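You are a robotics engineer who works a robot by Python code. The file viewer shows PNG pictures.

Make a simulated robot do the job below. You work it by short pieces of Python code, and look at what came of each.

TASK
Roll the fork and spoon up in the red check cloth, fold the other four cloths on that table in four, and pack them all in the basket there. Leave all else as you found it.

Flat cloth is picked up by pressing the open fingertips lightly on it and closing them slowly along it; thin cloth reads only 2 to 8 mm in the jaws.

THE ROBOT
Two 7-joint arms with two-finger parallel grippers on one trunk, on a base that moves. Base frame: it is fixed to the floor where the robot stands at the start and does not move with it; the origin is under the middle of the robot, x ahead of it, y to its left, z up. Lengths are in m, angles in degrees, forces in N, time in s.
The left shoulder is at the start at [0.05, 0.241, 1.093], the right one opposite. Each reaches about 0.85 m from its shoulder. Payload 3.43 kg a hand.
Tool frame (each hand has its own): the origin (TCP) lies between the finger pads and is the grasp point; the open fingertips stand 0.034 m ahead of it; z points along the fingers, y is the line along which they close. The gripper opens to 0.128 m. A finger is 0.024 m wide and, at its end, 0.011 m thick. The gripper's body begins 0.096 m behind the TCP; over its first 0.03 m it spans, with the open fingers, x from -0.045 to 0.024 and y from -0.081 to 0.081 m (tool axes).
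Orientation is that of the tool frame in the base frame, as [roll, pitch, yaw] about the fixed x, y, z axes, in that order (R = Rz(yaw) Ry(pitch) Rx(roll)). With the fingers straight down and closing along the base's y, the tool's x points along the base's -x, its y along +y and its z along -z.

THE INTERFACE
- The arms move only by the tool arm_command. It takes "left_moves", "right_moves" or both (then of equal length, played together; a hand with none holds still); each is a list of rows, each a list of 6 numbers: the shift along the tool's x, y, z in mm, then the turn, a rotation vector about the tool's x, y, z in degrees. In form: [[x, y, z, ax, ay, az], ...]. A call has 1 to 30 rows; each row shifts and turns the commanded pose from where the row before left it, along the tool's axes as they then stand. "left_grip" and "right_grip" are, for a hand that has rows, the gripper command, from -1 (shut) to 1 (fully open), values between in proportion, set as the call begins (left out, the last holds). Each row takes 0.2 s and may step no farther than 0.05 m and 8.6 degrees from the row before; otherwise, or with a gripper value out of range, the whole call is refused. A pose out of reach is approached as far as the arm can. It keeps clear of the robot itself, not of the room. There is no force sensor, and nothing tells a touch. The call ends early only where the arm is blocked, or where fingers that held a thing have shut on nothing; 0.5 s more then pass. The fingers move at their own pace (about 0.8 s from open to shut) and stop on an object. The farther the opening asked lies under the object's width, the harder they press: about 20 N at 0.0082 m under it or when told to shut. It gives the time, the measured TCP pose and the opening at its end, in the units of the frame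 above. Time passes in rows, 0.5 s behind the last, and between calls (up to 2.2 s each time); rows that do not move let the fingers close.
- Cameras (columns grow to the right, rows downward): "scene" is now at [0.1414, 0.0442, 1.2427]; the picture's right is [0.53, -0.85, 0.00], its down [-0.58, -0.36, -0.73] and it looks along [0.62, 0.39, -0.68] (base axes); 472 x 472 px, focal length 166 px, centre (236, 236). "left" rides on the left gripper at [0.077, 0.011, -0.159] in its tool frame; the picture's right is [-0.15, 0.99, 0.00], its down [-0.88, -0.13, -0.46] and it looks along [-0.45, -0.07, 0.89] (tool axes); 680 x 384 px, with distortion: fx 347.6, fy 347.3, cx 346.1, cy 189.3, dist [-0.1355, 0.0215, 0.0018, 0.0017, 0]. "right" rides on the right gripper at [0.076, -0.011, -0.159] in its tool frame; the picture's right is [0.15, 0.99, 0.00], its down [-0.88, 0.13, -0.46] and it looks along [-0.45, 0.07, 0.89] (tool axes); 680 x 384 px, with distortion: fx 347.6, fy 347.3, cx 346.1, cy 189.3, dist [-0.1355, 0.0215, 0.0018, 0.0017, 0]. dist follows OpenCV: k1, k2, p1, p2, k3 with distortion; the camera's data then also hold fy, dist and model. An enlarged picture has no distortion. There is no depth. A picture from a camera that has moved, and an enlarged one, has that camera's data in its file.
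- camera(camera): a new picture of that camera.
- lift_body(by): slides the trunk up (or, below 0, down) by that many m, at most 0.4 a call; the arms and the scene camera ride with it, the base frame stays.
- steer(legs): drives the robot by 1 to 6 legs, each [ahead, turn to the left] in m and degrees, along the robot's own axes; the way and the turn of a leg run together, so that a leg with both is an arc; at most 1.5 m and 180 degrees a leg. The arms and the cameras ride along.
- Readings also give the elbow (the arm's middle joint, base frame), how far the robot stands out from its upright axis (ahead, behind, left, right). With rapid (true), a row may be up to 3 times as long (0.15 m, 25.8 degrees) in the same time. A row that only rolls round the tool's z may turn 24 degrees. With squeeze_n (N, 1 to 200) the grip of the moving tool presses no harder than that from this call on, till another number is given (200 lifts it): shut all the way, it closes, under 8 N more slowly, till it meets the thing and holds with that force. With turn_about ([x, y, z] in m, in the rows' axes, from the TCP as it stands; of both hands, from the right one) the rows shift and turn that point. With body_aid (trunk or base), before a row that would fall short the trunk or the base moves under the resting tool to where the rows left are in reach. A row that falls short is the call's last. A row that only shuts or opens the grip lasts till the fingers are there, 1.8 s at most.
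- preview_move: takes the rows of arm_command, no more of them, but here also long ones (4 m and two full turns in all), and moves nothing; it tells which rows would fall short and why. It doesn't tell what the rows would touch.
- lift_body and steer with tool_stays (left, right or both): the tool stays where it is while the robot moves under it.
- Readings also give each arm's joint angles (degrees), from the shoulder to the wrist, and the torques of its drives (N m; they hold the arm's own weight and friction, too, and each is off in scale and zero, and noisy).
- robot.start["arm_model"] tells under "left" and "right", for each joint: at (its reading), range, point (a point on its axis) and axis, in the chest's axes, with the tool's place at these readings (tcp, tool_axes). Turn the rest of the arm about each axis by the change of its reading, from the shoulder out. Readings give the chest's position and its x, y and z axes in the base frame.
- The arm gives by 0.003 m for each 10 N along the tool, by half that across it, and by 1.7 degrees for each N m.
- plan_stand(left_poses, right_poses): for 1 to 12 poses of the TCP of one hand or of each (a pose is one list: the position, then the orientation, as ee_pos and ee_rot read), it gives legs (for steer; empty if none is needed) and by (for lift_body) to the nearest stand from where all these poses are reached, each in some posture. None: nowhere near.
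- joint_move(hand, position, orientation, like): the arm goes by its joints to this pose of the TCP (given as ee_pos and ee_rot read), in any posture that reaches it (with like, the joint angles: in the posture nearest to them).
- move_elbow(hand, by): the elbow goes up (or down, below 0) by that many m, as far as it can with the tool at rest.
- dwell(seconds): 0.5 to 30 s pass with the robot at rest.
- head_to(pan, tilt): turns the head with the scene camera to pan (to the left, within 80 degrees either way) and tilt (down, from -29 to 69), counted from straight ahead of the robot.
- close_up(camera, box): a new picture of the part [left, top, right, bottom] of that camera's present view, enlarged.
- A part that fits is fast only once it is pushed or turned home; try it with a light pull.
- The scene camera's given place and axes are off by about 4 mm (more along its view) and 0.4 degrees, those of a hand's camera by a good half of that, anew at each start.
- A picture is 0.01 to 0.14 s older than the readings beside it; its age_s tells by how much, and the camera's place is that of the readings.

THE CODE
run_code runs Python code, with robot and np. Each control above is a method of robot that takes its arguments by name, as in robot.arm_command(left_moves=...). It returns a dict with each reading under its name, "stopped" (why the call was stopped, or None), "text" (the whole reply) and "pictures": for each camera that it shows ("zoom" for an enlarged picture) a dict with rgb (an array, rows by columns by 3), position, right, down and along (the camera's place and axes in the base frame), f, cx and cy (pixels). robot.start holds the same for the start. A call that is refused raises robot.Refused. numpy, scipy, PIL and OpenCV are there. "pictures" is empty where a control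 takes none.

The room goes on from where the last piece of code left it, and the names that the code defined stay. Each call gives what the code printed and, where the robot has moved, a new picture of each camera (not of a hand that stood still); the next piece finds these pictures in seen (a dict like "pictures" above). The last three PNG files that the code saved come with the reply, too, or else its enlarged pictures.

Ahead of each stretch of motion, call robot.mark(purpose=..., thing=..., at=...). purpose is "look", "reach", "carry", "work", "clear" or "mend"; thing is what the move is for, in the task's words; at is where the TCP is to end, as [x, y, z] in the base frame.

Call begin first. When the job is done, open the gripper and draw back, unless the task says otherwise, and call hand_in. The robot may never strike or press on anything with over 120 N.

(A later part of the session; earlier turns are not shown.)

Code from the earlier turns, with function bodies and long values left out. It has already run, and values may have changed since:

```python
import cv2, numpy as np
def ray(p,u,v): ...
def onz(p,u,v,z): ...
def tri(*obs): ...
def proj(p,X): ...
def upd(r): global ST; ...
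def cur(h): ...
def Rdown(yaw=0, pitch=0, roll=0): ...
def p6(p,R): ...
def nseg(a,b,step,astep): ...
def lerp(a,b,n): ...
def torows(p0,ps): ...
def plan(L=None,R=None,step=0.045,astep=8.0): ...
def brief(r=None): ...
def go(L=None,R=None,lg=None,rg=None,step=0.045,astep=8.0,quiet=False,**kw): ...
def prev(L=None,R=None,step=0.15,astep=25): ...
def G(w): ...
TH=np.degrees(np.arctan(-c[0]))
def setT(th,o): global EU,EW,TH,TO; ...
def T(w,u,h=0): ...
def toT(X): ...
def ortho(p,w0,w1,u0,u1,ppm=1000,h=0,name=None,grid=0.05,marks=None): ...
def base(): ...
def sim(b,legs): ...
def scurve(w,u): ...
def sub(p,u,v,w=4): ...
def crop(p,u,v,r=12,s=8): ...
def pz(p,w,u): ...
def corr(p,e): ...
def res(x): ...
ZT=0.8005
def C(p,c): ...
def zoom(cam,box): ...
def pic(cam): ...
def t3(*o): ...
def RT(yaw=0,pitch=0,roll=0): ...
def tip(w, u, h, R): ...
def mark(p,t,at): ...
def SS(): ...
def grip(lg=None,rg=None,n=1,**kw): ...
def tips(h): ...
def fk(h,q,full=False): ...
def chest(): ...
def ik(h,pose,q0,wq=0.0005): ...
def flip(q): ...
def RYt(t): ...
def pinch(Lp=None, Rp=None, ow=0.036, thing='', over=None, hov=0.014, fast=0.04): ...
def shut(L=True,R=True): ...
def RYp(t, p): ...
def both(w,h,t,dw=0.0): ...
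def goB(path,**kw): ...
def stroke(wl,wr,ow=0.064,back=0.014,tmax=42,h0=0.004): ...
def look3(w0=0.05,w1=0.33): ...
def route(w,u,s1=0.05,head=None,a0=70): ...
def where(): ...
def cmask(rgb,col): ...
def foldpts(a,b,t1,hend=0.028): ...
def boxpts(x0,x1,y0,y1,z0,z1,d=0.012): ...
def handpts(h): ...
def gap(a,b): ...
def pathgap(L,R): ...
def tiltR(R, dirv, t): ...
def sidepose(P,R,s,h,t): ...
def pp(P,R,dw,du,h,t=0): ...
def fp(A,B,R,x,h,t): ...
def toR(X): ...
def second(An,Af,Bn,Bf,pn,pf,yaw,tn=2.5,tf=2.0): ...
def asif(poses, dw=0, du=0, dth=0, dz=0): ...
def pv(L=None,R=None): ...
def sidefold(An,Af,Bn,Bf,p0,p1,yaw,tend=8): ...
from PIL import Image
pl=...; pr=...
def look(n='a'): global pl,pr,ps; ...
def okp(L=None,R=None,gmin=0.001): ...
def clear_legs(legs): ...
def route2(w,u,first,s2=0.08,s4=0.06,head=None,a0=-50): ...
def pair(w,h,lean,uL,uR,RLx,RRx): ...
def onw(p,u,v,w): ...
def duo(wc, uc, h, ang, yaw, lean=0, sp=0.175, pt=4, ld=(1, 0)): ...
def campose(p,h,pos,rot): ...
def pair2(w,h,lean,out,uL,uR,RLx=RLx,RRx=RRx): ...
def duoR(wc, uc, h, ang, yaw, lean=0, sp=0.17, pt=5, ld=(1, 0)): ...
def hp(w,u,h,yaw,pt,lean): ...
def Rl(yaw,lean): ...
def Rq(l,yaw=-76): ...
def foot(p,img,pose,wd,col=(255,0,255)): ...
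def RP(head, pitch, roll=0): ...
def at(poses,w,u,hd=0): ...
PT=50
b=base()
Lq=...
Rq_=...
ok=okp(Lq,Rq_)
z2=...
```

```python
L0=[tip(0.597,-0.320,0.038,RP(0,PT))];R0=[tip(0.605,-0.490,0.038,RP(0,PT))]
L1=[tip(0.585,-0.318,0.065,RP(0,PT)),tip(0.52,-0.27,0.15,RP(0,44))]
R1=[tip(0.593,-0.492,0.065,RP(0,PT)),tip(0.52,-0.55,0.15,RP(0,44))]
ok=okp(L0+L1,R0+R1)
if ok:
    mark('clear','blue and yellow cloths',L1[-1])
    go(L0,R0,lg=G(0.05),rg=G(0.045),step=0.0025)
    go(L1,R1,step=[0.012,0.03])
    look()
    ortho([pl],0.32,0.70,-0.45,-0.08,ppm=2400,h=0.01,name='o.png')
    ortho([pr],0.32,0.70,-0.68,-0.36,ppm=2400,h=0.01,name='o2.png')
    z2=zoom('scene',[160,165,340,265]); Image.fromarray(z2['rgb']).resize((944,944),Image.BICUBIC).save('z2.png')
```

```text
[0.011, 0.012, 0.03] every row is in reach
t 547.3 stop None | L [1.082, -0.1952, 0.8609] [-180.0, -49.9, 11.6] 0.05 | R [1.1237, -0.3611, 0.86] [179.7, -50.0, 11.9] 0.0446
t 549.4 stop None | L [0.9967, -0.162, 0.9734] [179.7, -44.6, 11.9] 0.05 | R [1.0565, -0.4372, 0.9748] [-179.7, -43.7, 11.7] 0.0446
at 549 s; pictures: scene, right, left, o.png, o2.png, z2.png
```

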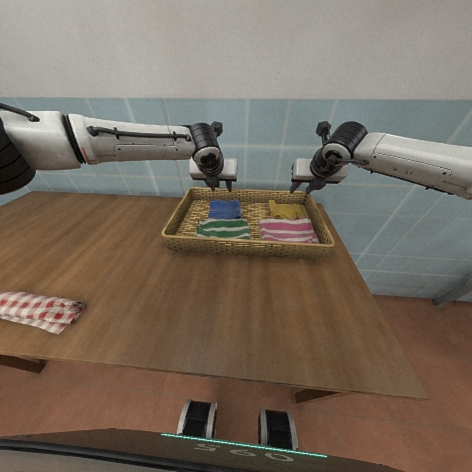

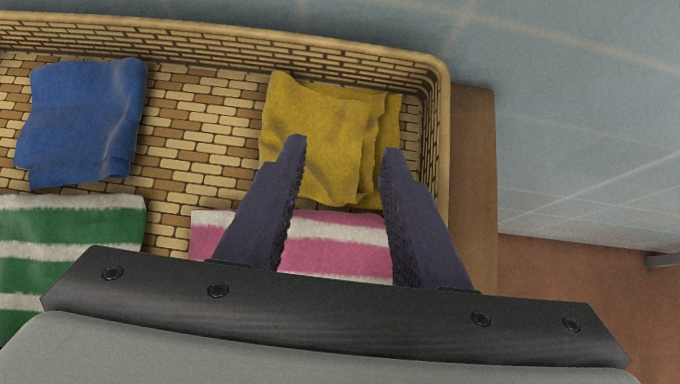

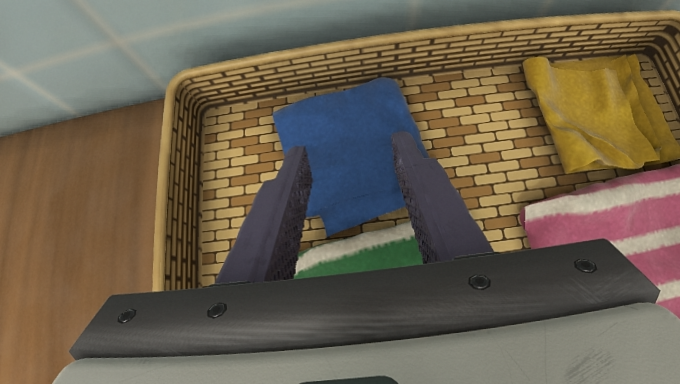

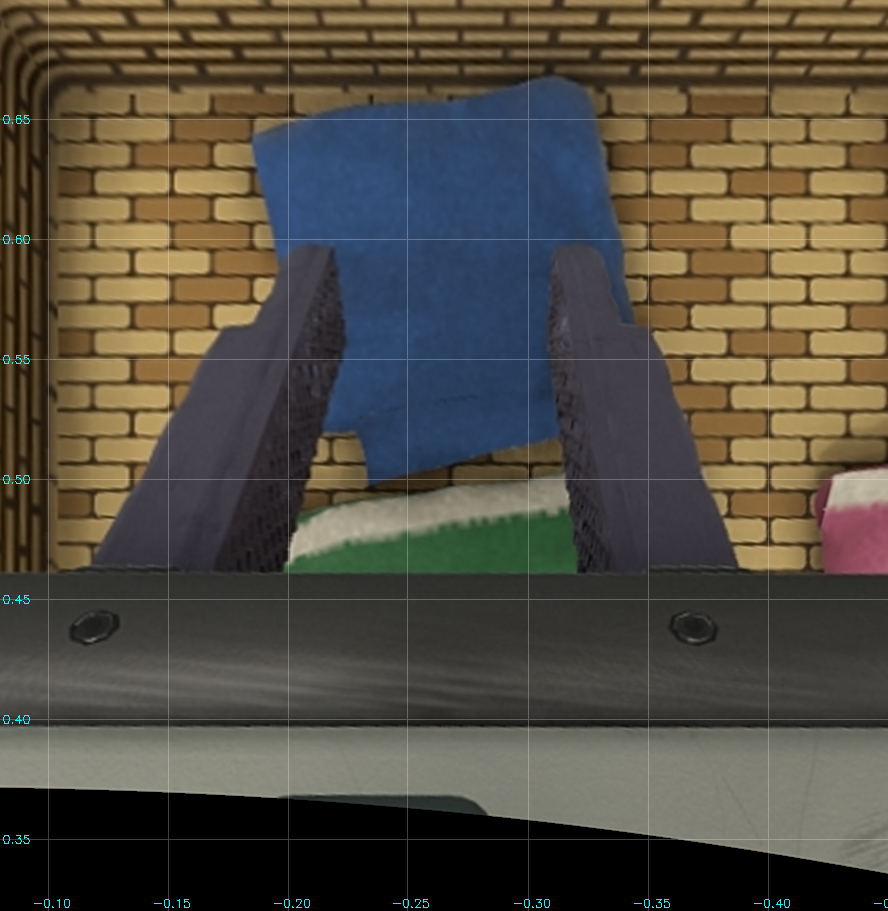

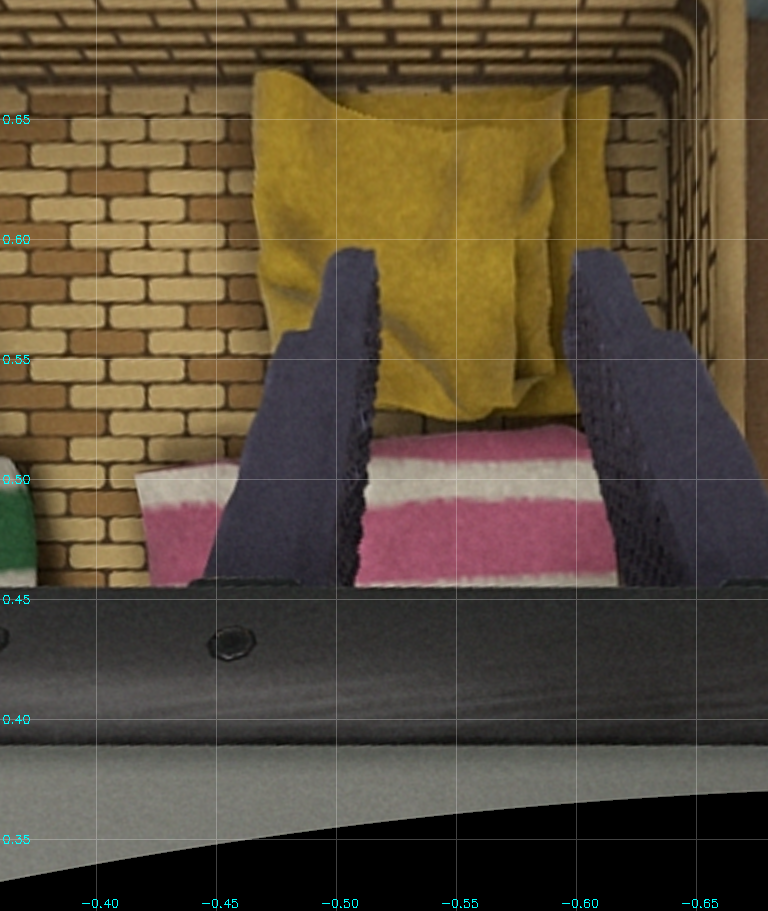

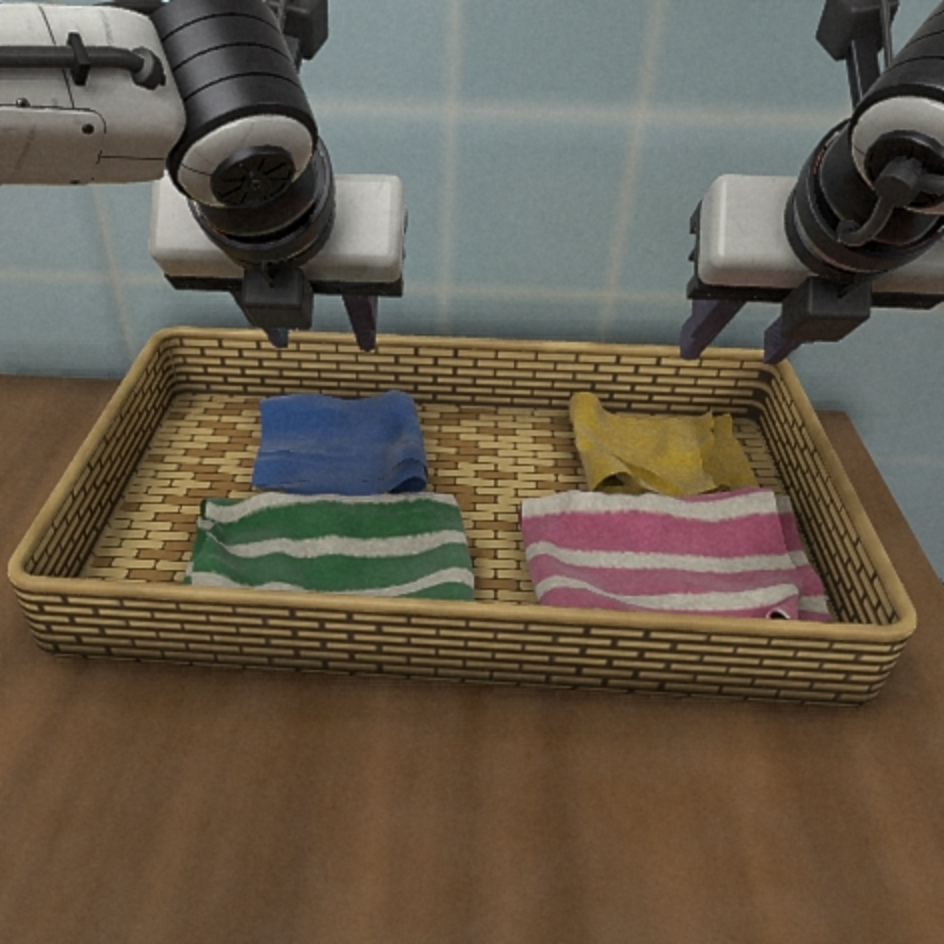

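```python
z=zoom('right',[235,55,435,215]); Image.fromarray(np.clip(z['rgb']*1.4,0,255).astype(np.uint8)).resize((1360,768),Image.BICUBIC).save('z.png')
z=zoom('right',[0,45,200,205]); Image.fromarray(np.clip(z['rgb']*1.7,0,255).astype(np.uint8)).resize((1360,768),Image.BICUBIC).save('z3.png')
z2=zoom('scene',[0,260,110,360])
ortho([z2],0.0,0.22,-0.02,0.40,ppm=2400,h=0.012,name='o.png')
Lr=[tip(0.40,-0.10,0.17,RP(25,36)),tip(0.22,0.10,0.14,RP(65,28)),tip(0.102,0.195,0.085,RP(90,25))]
Rr=[tip(0.44,-0.57,0.17,RP(0,36)),tip(0.33,-0.60,0.185,RP(0,25)),tip(0.24,-0.62,0.20,RP(0,15))]
print(okp(Lr,Rr))
```

```text
[0.141, 0.285, 0.462] every row is in reach
True
at 549 s; pictures: scene, z.png, z3.png, o.png
```

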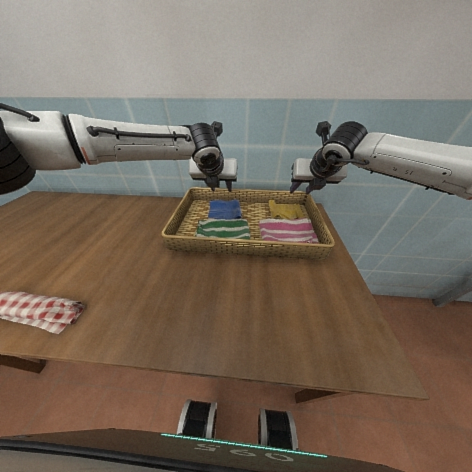

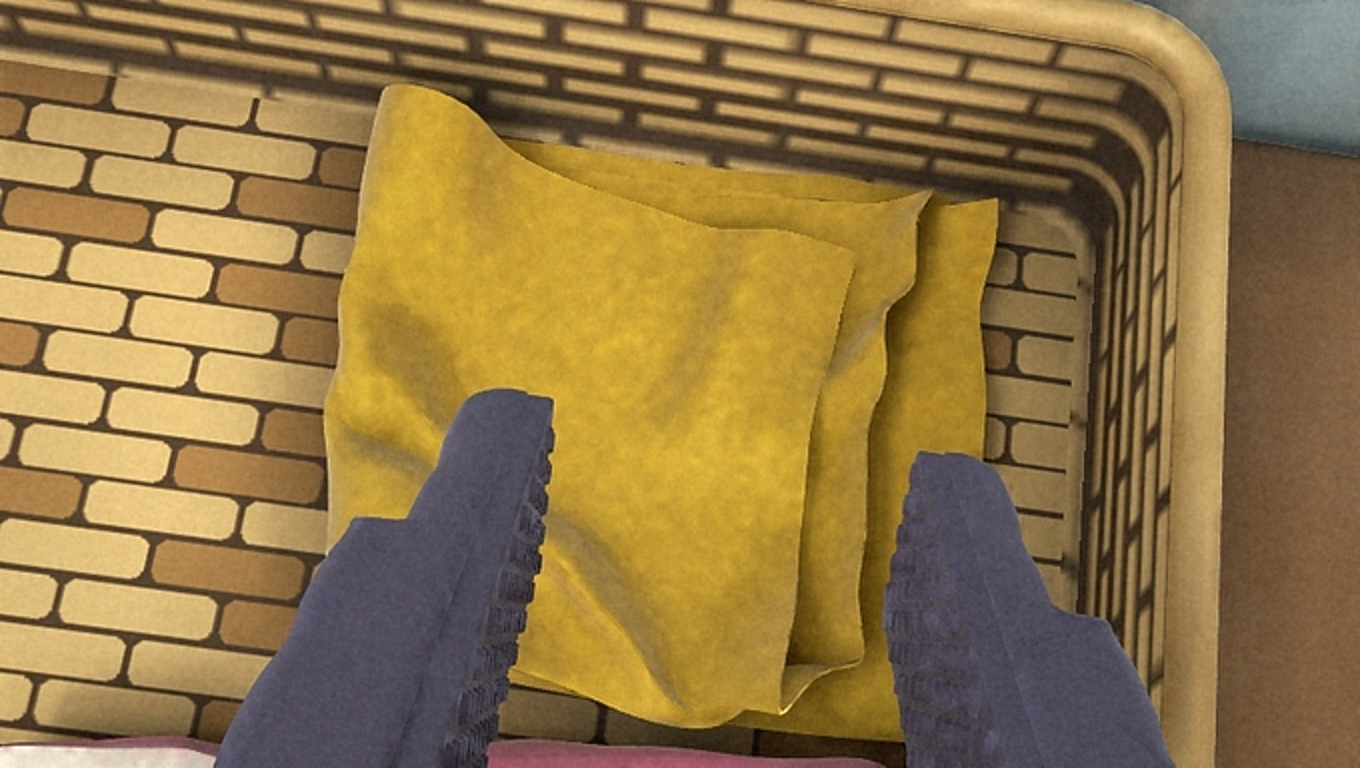

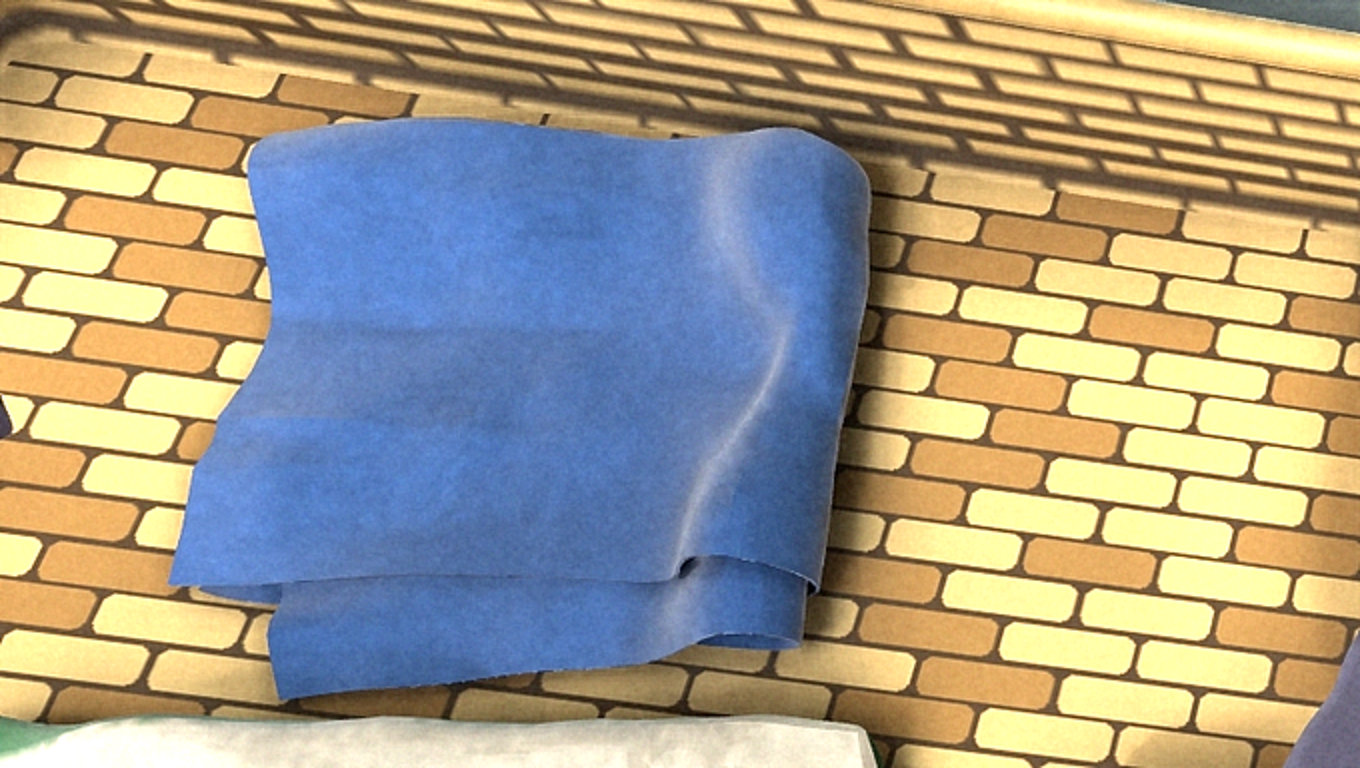

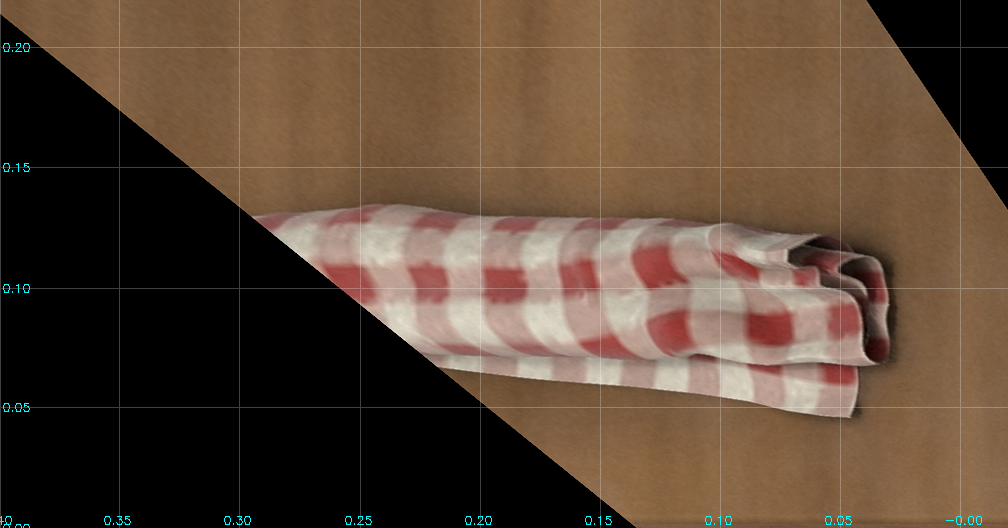

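```python
mark('reach','red check roll with fork and spoon',tip(0.10,0.20,0.006,RP(90,25)))
go(Lr,Rr,lg=G(0.09),rg=1)
look()
ortho([pl],0.0,0.22,0.0,0.42,ppm=2400,h=0.003,name='o.png',grid=0.02)
z2=zoom('scene',[0,260,110,360])
ortho([z2],0.0,0.22,-0.02,0.40,ppm=2400,h=0.003,name='o2.png',grid=0.02)
Image.open('a_l.png').save('a_l2.png')
```

```text
t 552.9 stop None | L [0.5189, 0.1957, 0.9198] [-179.7, -25.1, 101.9] 0.0899 | R [0.8105, -0.5596, 1.0331] [179.9, -15.0, 12.0] 0.1275
at 553 s; pictures: scene, right, left, o.png, o2.png, a_l2.png
```

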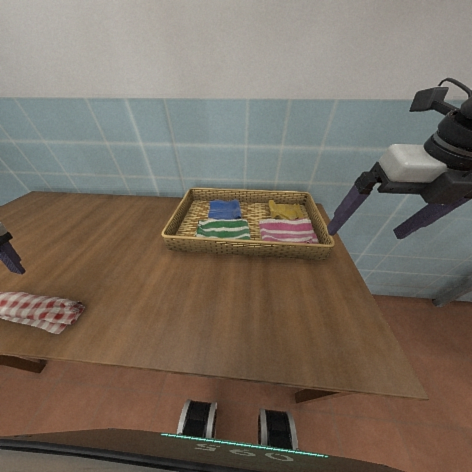

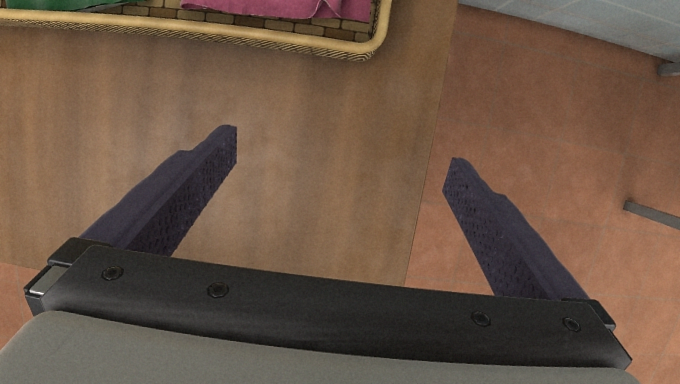

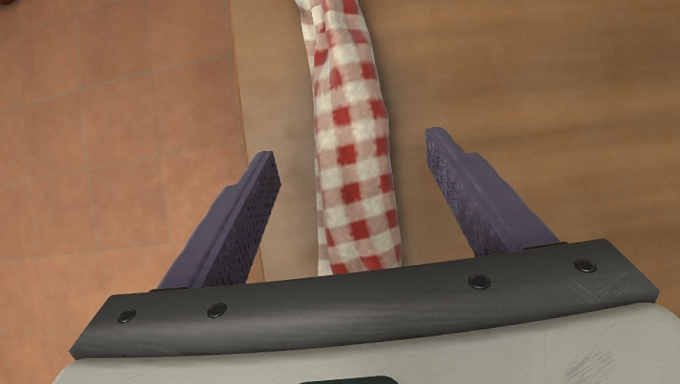

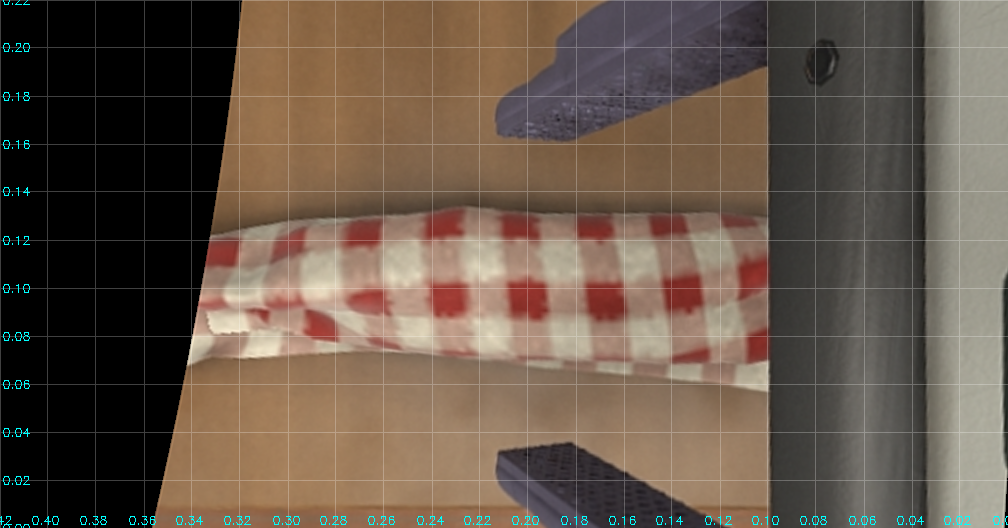

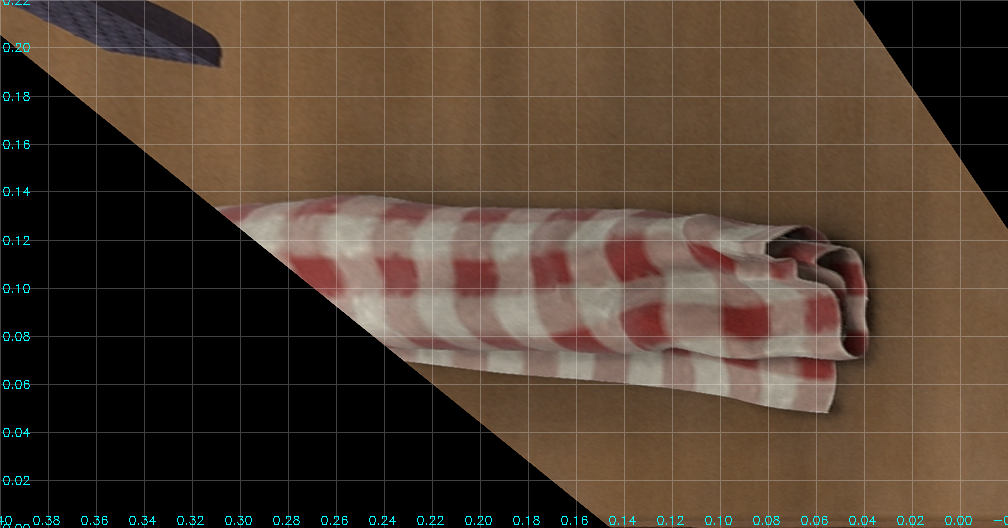

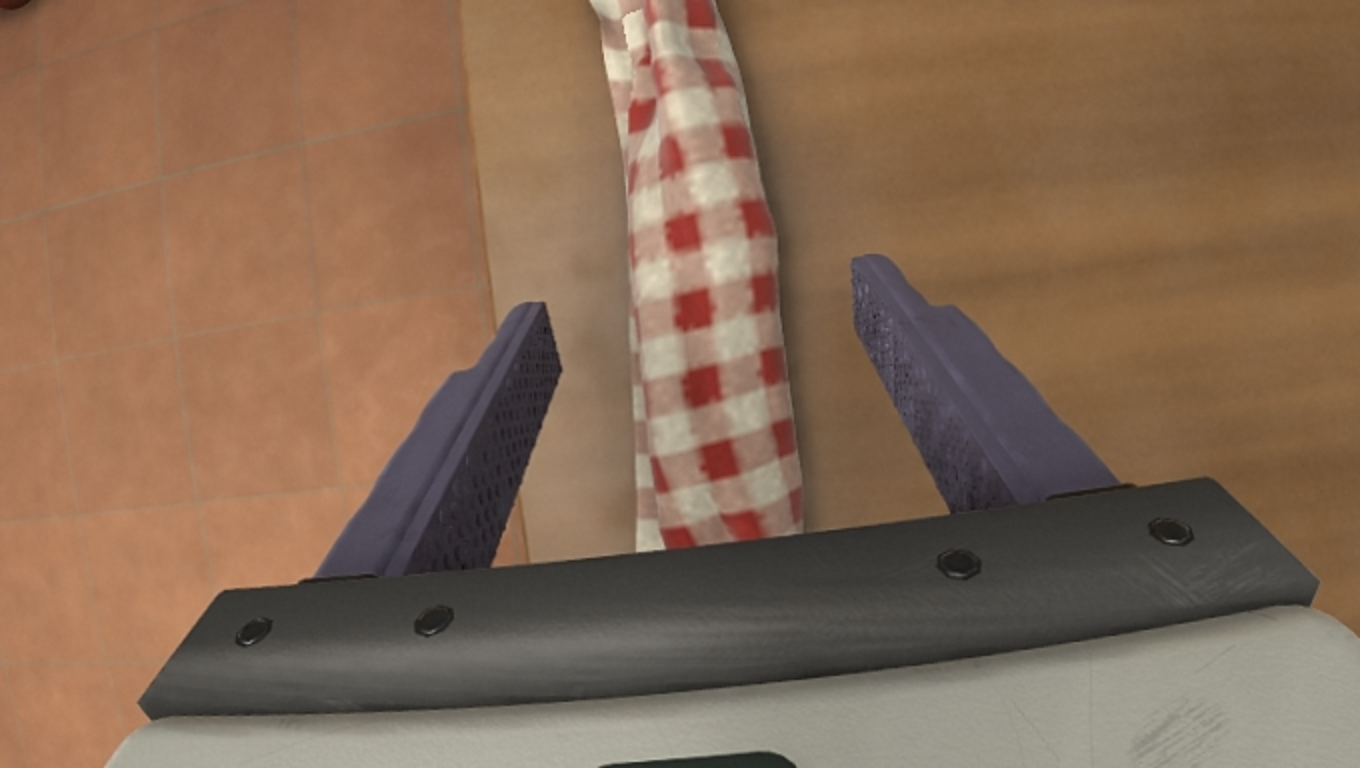

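```python
L=[tip(0.099,0.201,0.035,RP(90,25)),tip(0.099,0.203,0.0042,RP(90,25))]
if okp(L,None):
    mark('reach','red check roll with fork and spoon',L[-1])
    go(L,None,lg=G(0.082),step=[0.025,0.011]);print(tips('left'))
    shut(True,False);print(tips('left'))
    look()
    z2=zoom('scene',[0,250,110,360]); Image.fromarray(z2['rgb']).resize((944,944),Image.BICUBIC).save('z2.png')
```

```text
[0.554, 0.563] every row is in reach
t 554.4 stop None | L [0.5157, 0.2056, 0.8361] [-179.8, -25.2, 101.9] 0.0819 | R [0.8105, -0.5595, 1.0334] [179.9, -15.0, 12.0] 0.1275
[0.0995 0.2037 0.0048]
t 559.9 stop None | L [0.5157, 0.2053, 0.8365] [-179.9, -25.3, 101.6] 0.016 | R [0.8106, -0.5596, 1.0334] [179.9, -15.0, 12.0] 0.1275
[0.0995 0.2034 0.0053]
at 561 s; pictures: scene, left, a_l.png, a_r.png, z2.png
```

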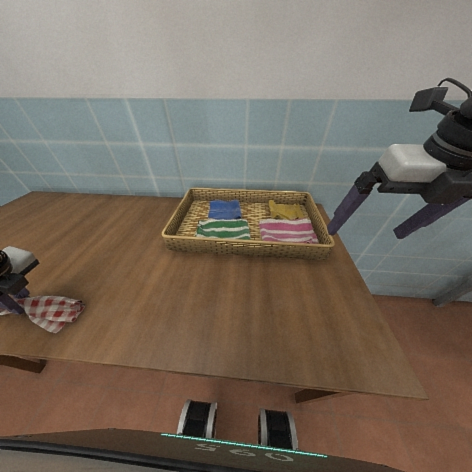

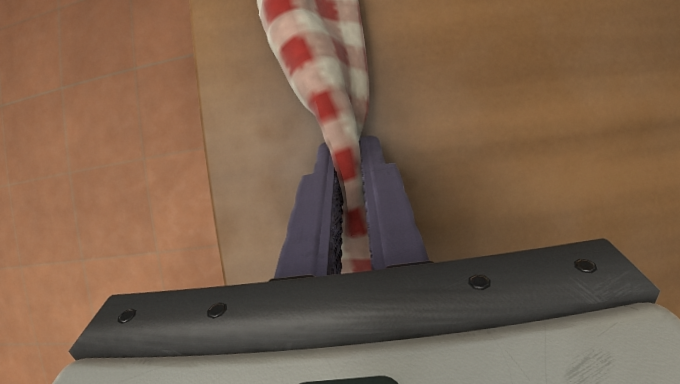

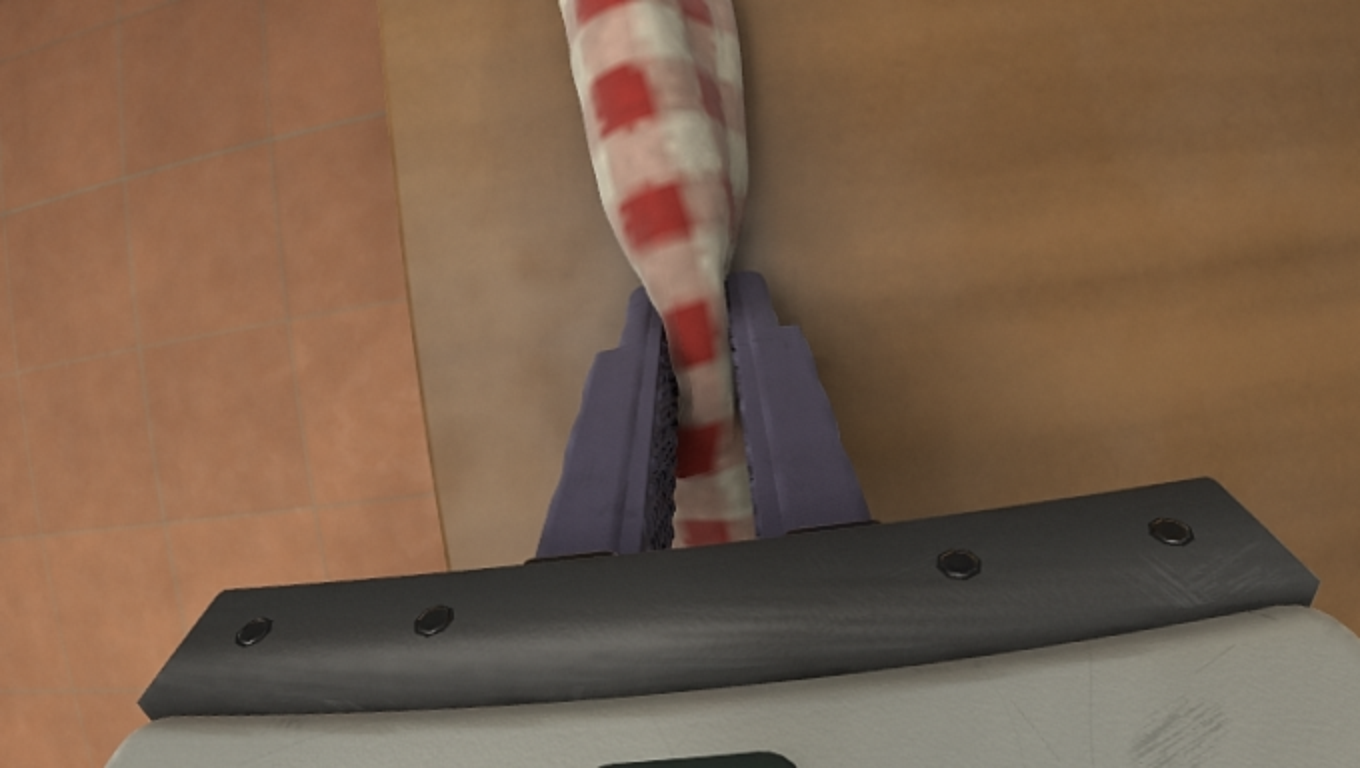

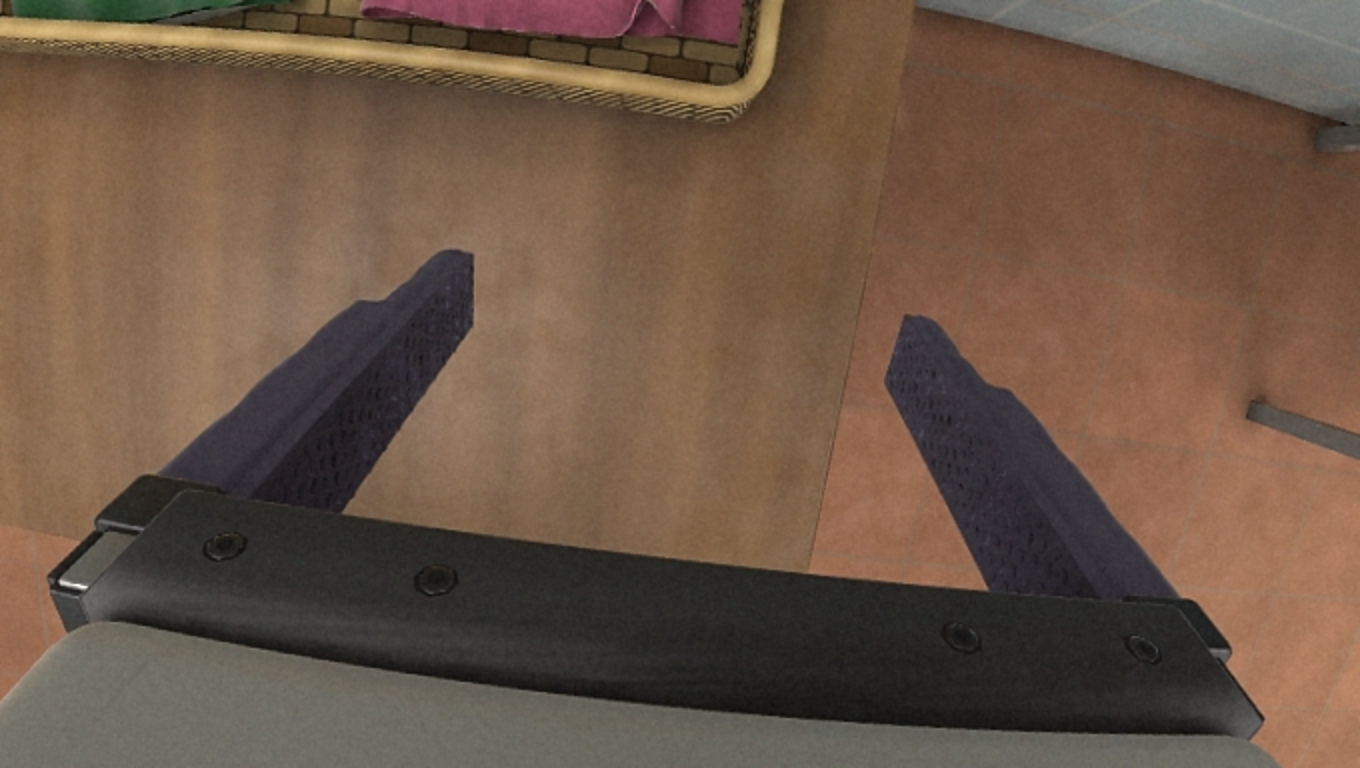

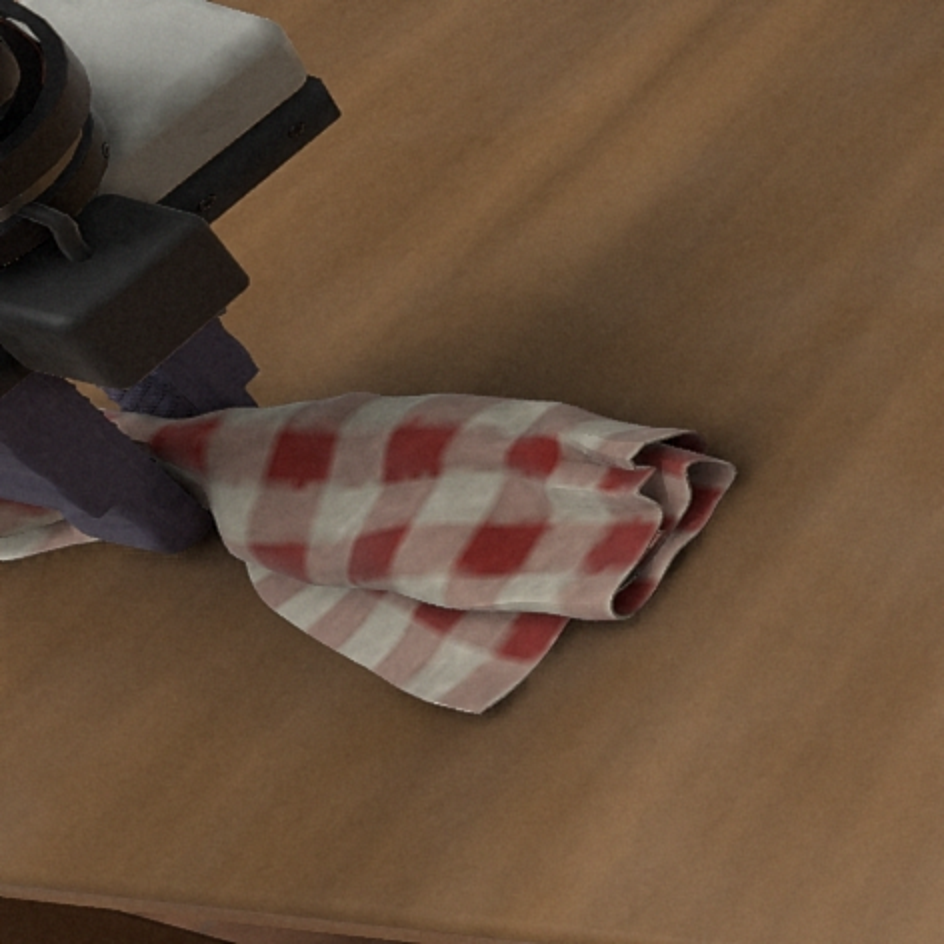

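```python
mark('carry','red check roll with fork and spoon',tip(0.515,-0.137,0.012,RP(0,25)))
L=[tip(0.099,0.203,0.012,RP(90,25)),tip(0.108,0.195,0.06,RP(87,25))]
go(L,None,lg=-1,step=[0.003,0.014],squeeze_n=14);print(tips('left'))
look()
z2=zoom('scene',[0,235,110,345]); Image.fromarray(z2['rgb']).resize((944,944),Image.BICUBIC).save('z2.png')
```

```text
t 562.8 stop None | L [0.5247, 0.1994, 0.8916] [-179.9, -24.8, 98.8] 0.0108 | R [0.8106, -0.5593, 1.0334] [179.9, -15.0, 12.1] 0.1275
[0.1078 0.1955 0.0602]
at 564 s; pictures: scene, left, a_l.png, a_r.png, z2.png
```

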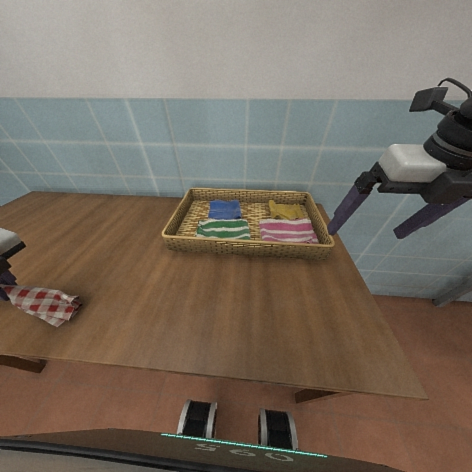

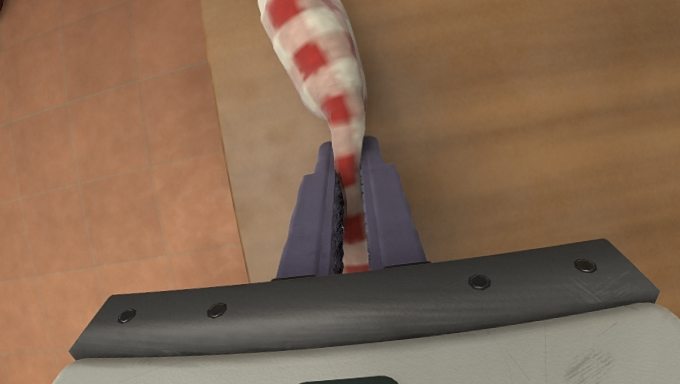

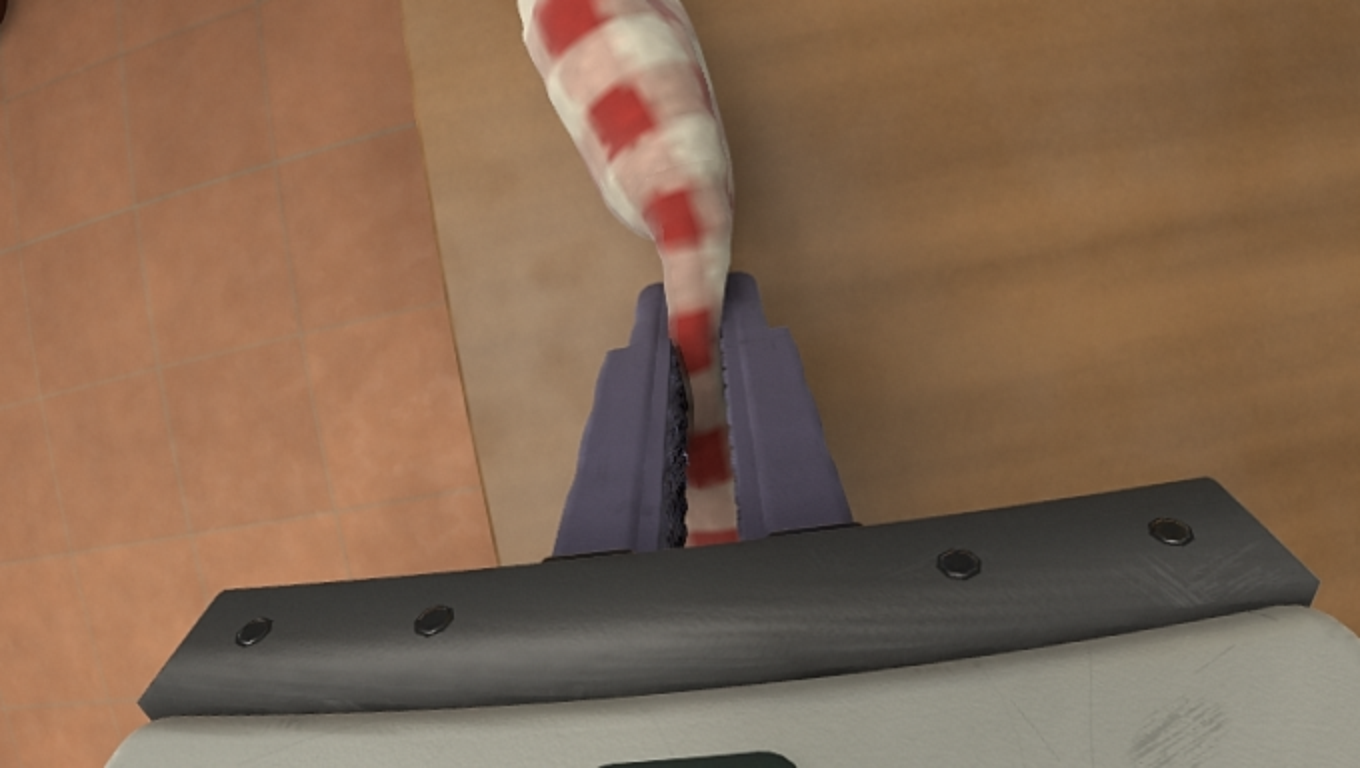

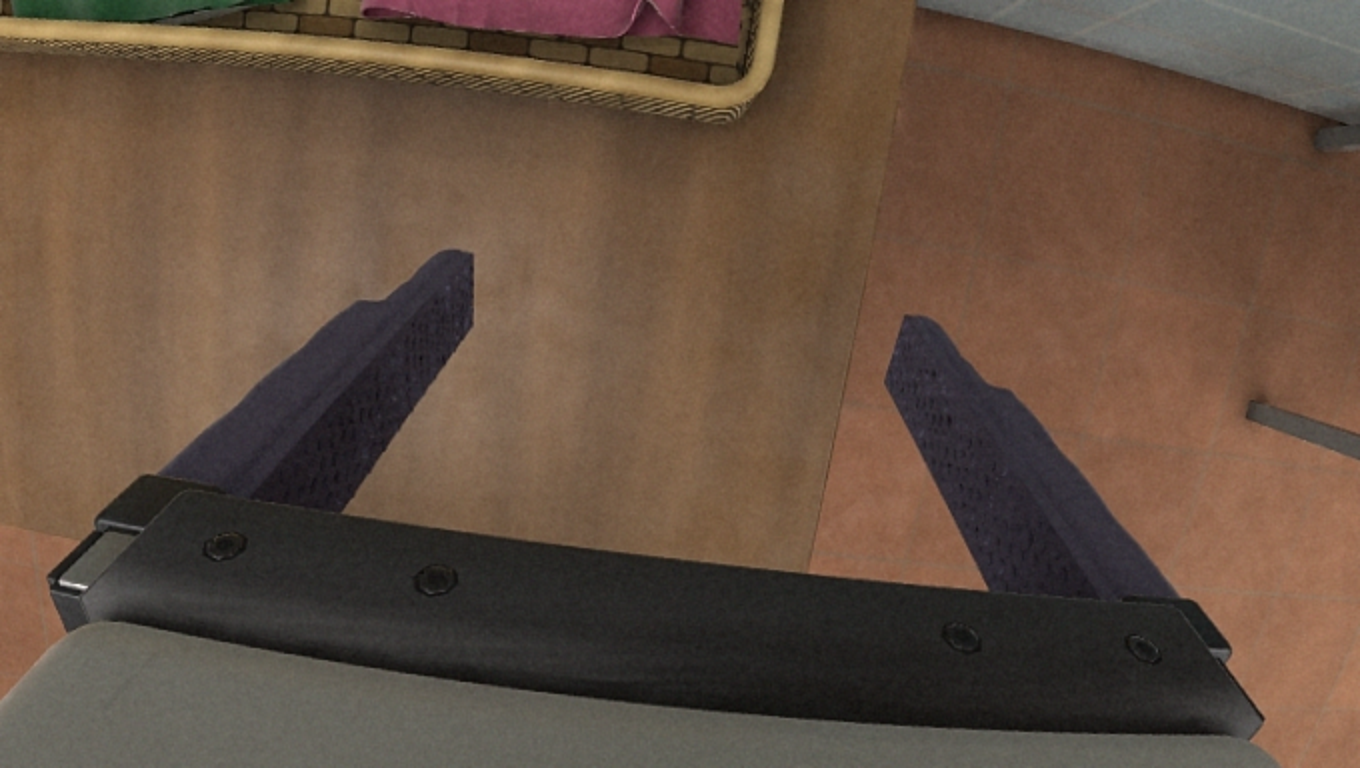

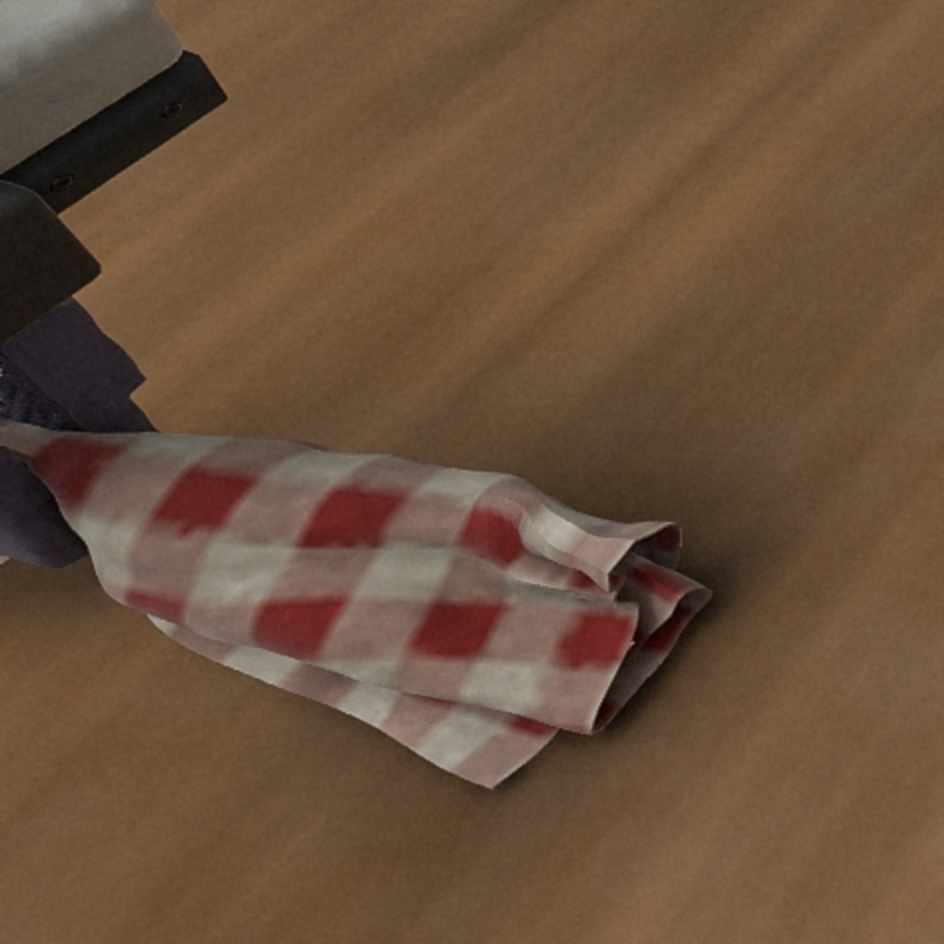

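```python
for (x,y) in [(60,440),(150,440),(300,452),(400,462),(500,480),(600,520),(670,525)]:
    print((x,y),[np.round(toT(onw(z2,x/2,y/2,w)) if False else onw(z2,x/2,y/2,w),3) for w in (0.105,0.115)])
print('tail corner',toT(onz(z2,492/2,787/2,ZT+0.002)),'end',toT(onz(z2,595/2,733/2,ZT+0.004)),toT(onz(z2,710/2,592/2,ZT+0.004)))
```

```text
(60, 440) [array([0.105, 0.154, 0.103]), array([0.115, 0.188, 0.082])]
(150, 440) [array([0.105, 0.125, 0.107]), array([0.115, 0.157, 0.086])]
(300, 452) [array([0.105, 0.083, 0.107]), array([0.115, 0.112, 0.086])]
(400, 462) [array([0.105, 0.057, 0.107]), array([0.115, 0.084, 0.085])]
(500, 480) [array([0.105, 0.034, 0.101]), array([0.115, 0.059, 0.08 ])]
(600, 520) [array([0.105, 0.019, 0.083]), array([0.115, 0.044, 0.06 ])]
(670, 525) [array([ 0.105, -0.001,  0.084]), array([0.115, 0.023, 0.061])]
tail corner [0.0632 0.073  0.002 ] end [0.0786 0.0542 0.004 ] [0.1205 0.0529 0.004 ]
at 564 s; pictures: none, as the robot has not moved
```

```python
L=[tip(0.15,0.16,0.115,RP(75,25)),tip(0.27,0.05,0.15,RP(44,25)),tip(0.42,-0.075,0.158,RP(13,25)),tip(0.505,-0.132,0.155,RP(0,25))]
if okp(L,None):
    mark('carry','red check roll with fork and spoon',tip(0.515,-0.137,0.012,RP(0,25)))
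    go(L[:2],None,step=[0.022,0.028])
    look()
    z2=zoom('scene',[30,190,170,330]); Image.fromarray(z2['rgb']).resize((944,944),Image.BICUBIC).save('z2.png')
```

```text
[0.523, 0.45, 0.371, 0.363] every row is in reach
t 568.5 stop None | L [0.7031, 0.0919, 0.9809] [179.8, -25.3, 56.1] 0.007 | R [0.8105, -0.5592, 1.0335] [179.8, -15.0, 12.1] 0.1275
at 569 s; pictures: scene, left, a_l.png, a_r.png, z2.png
```

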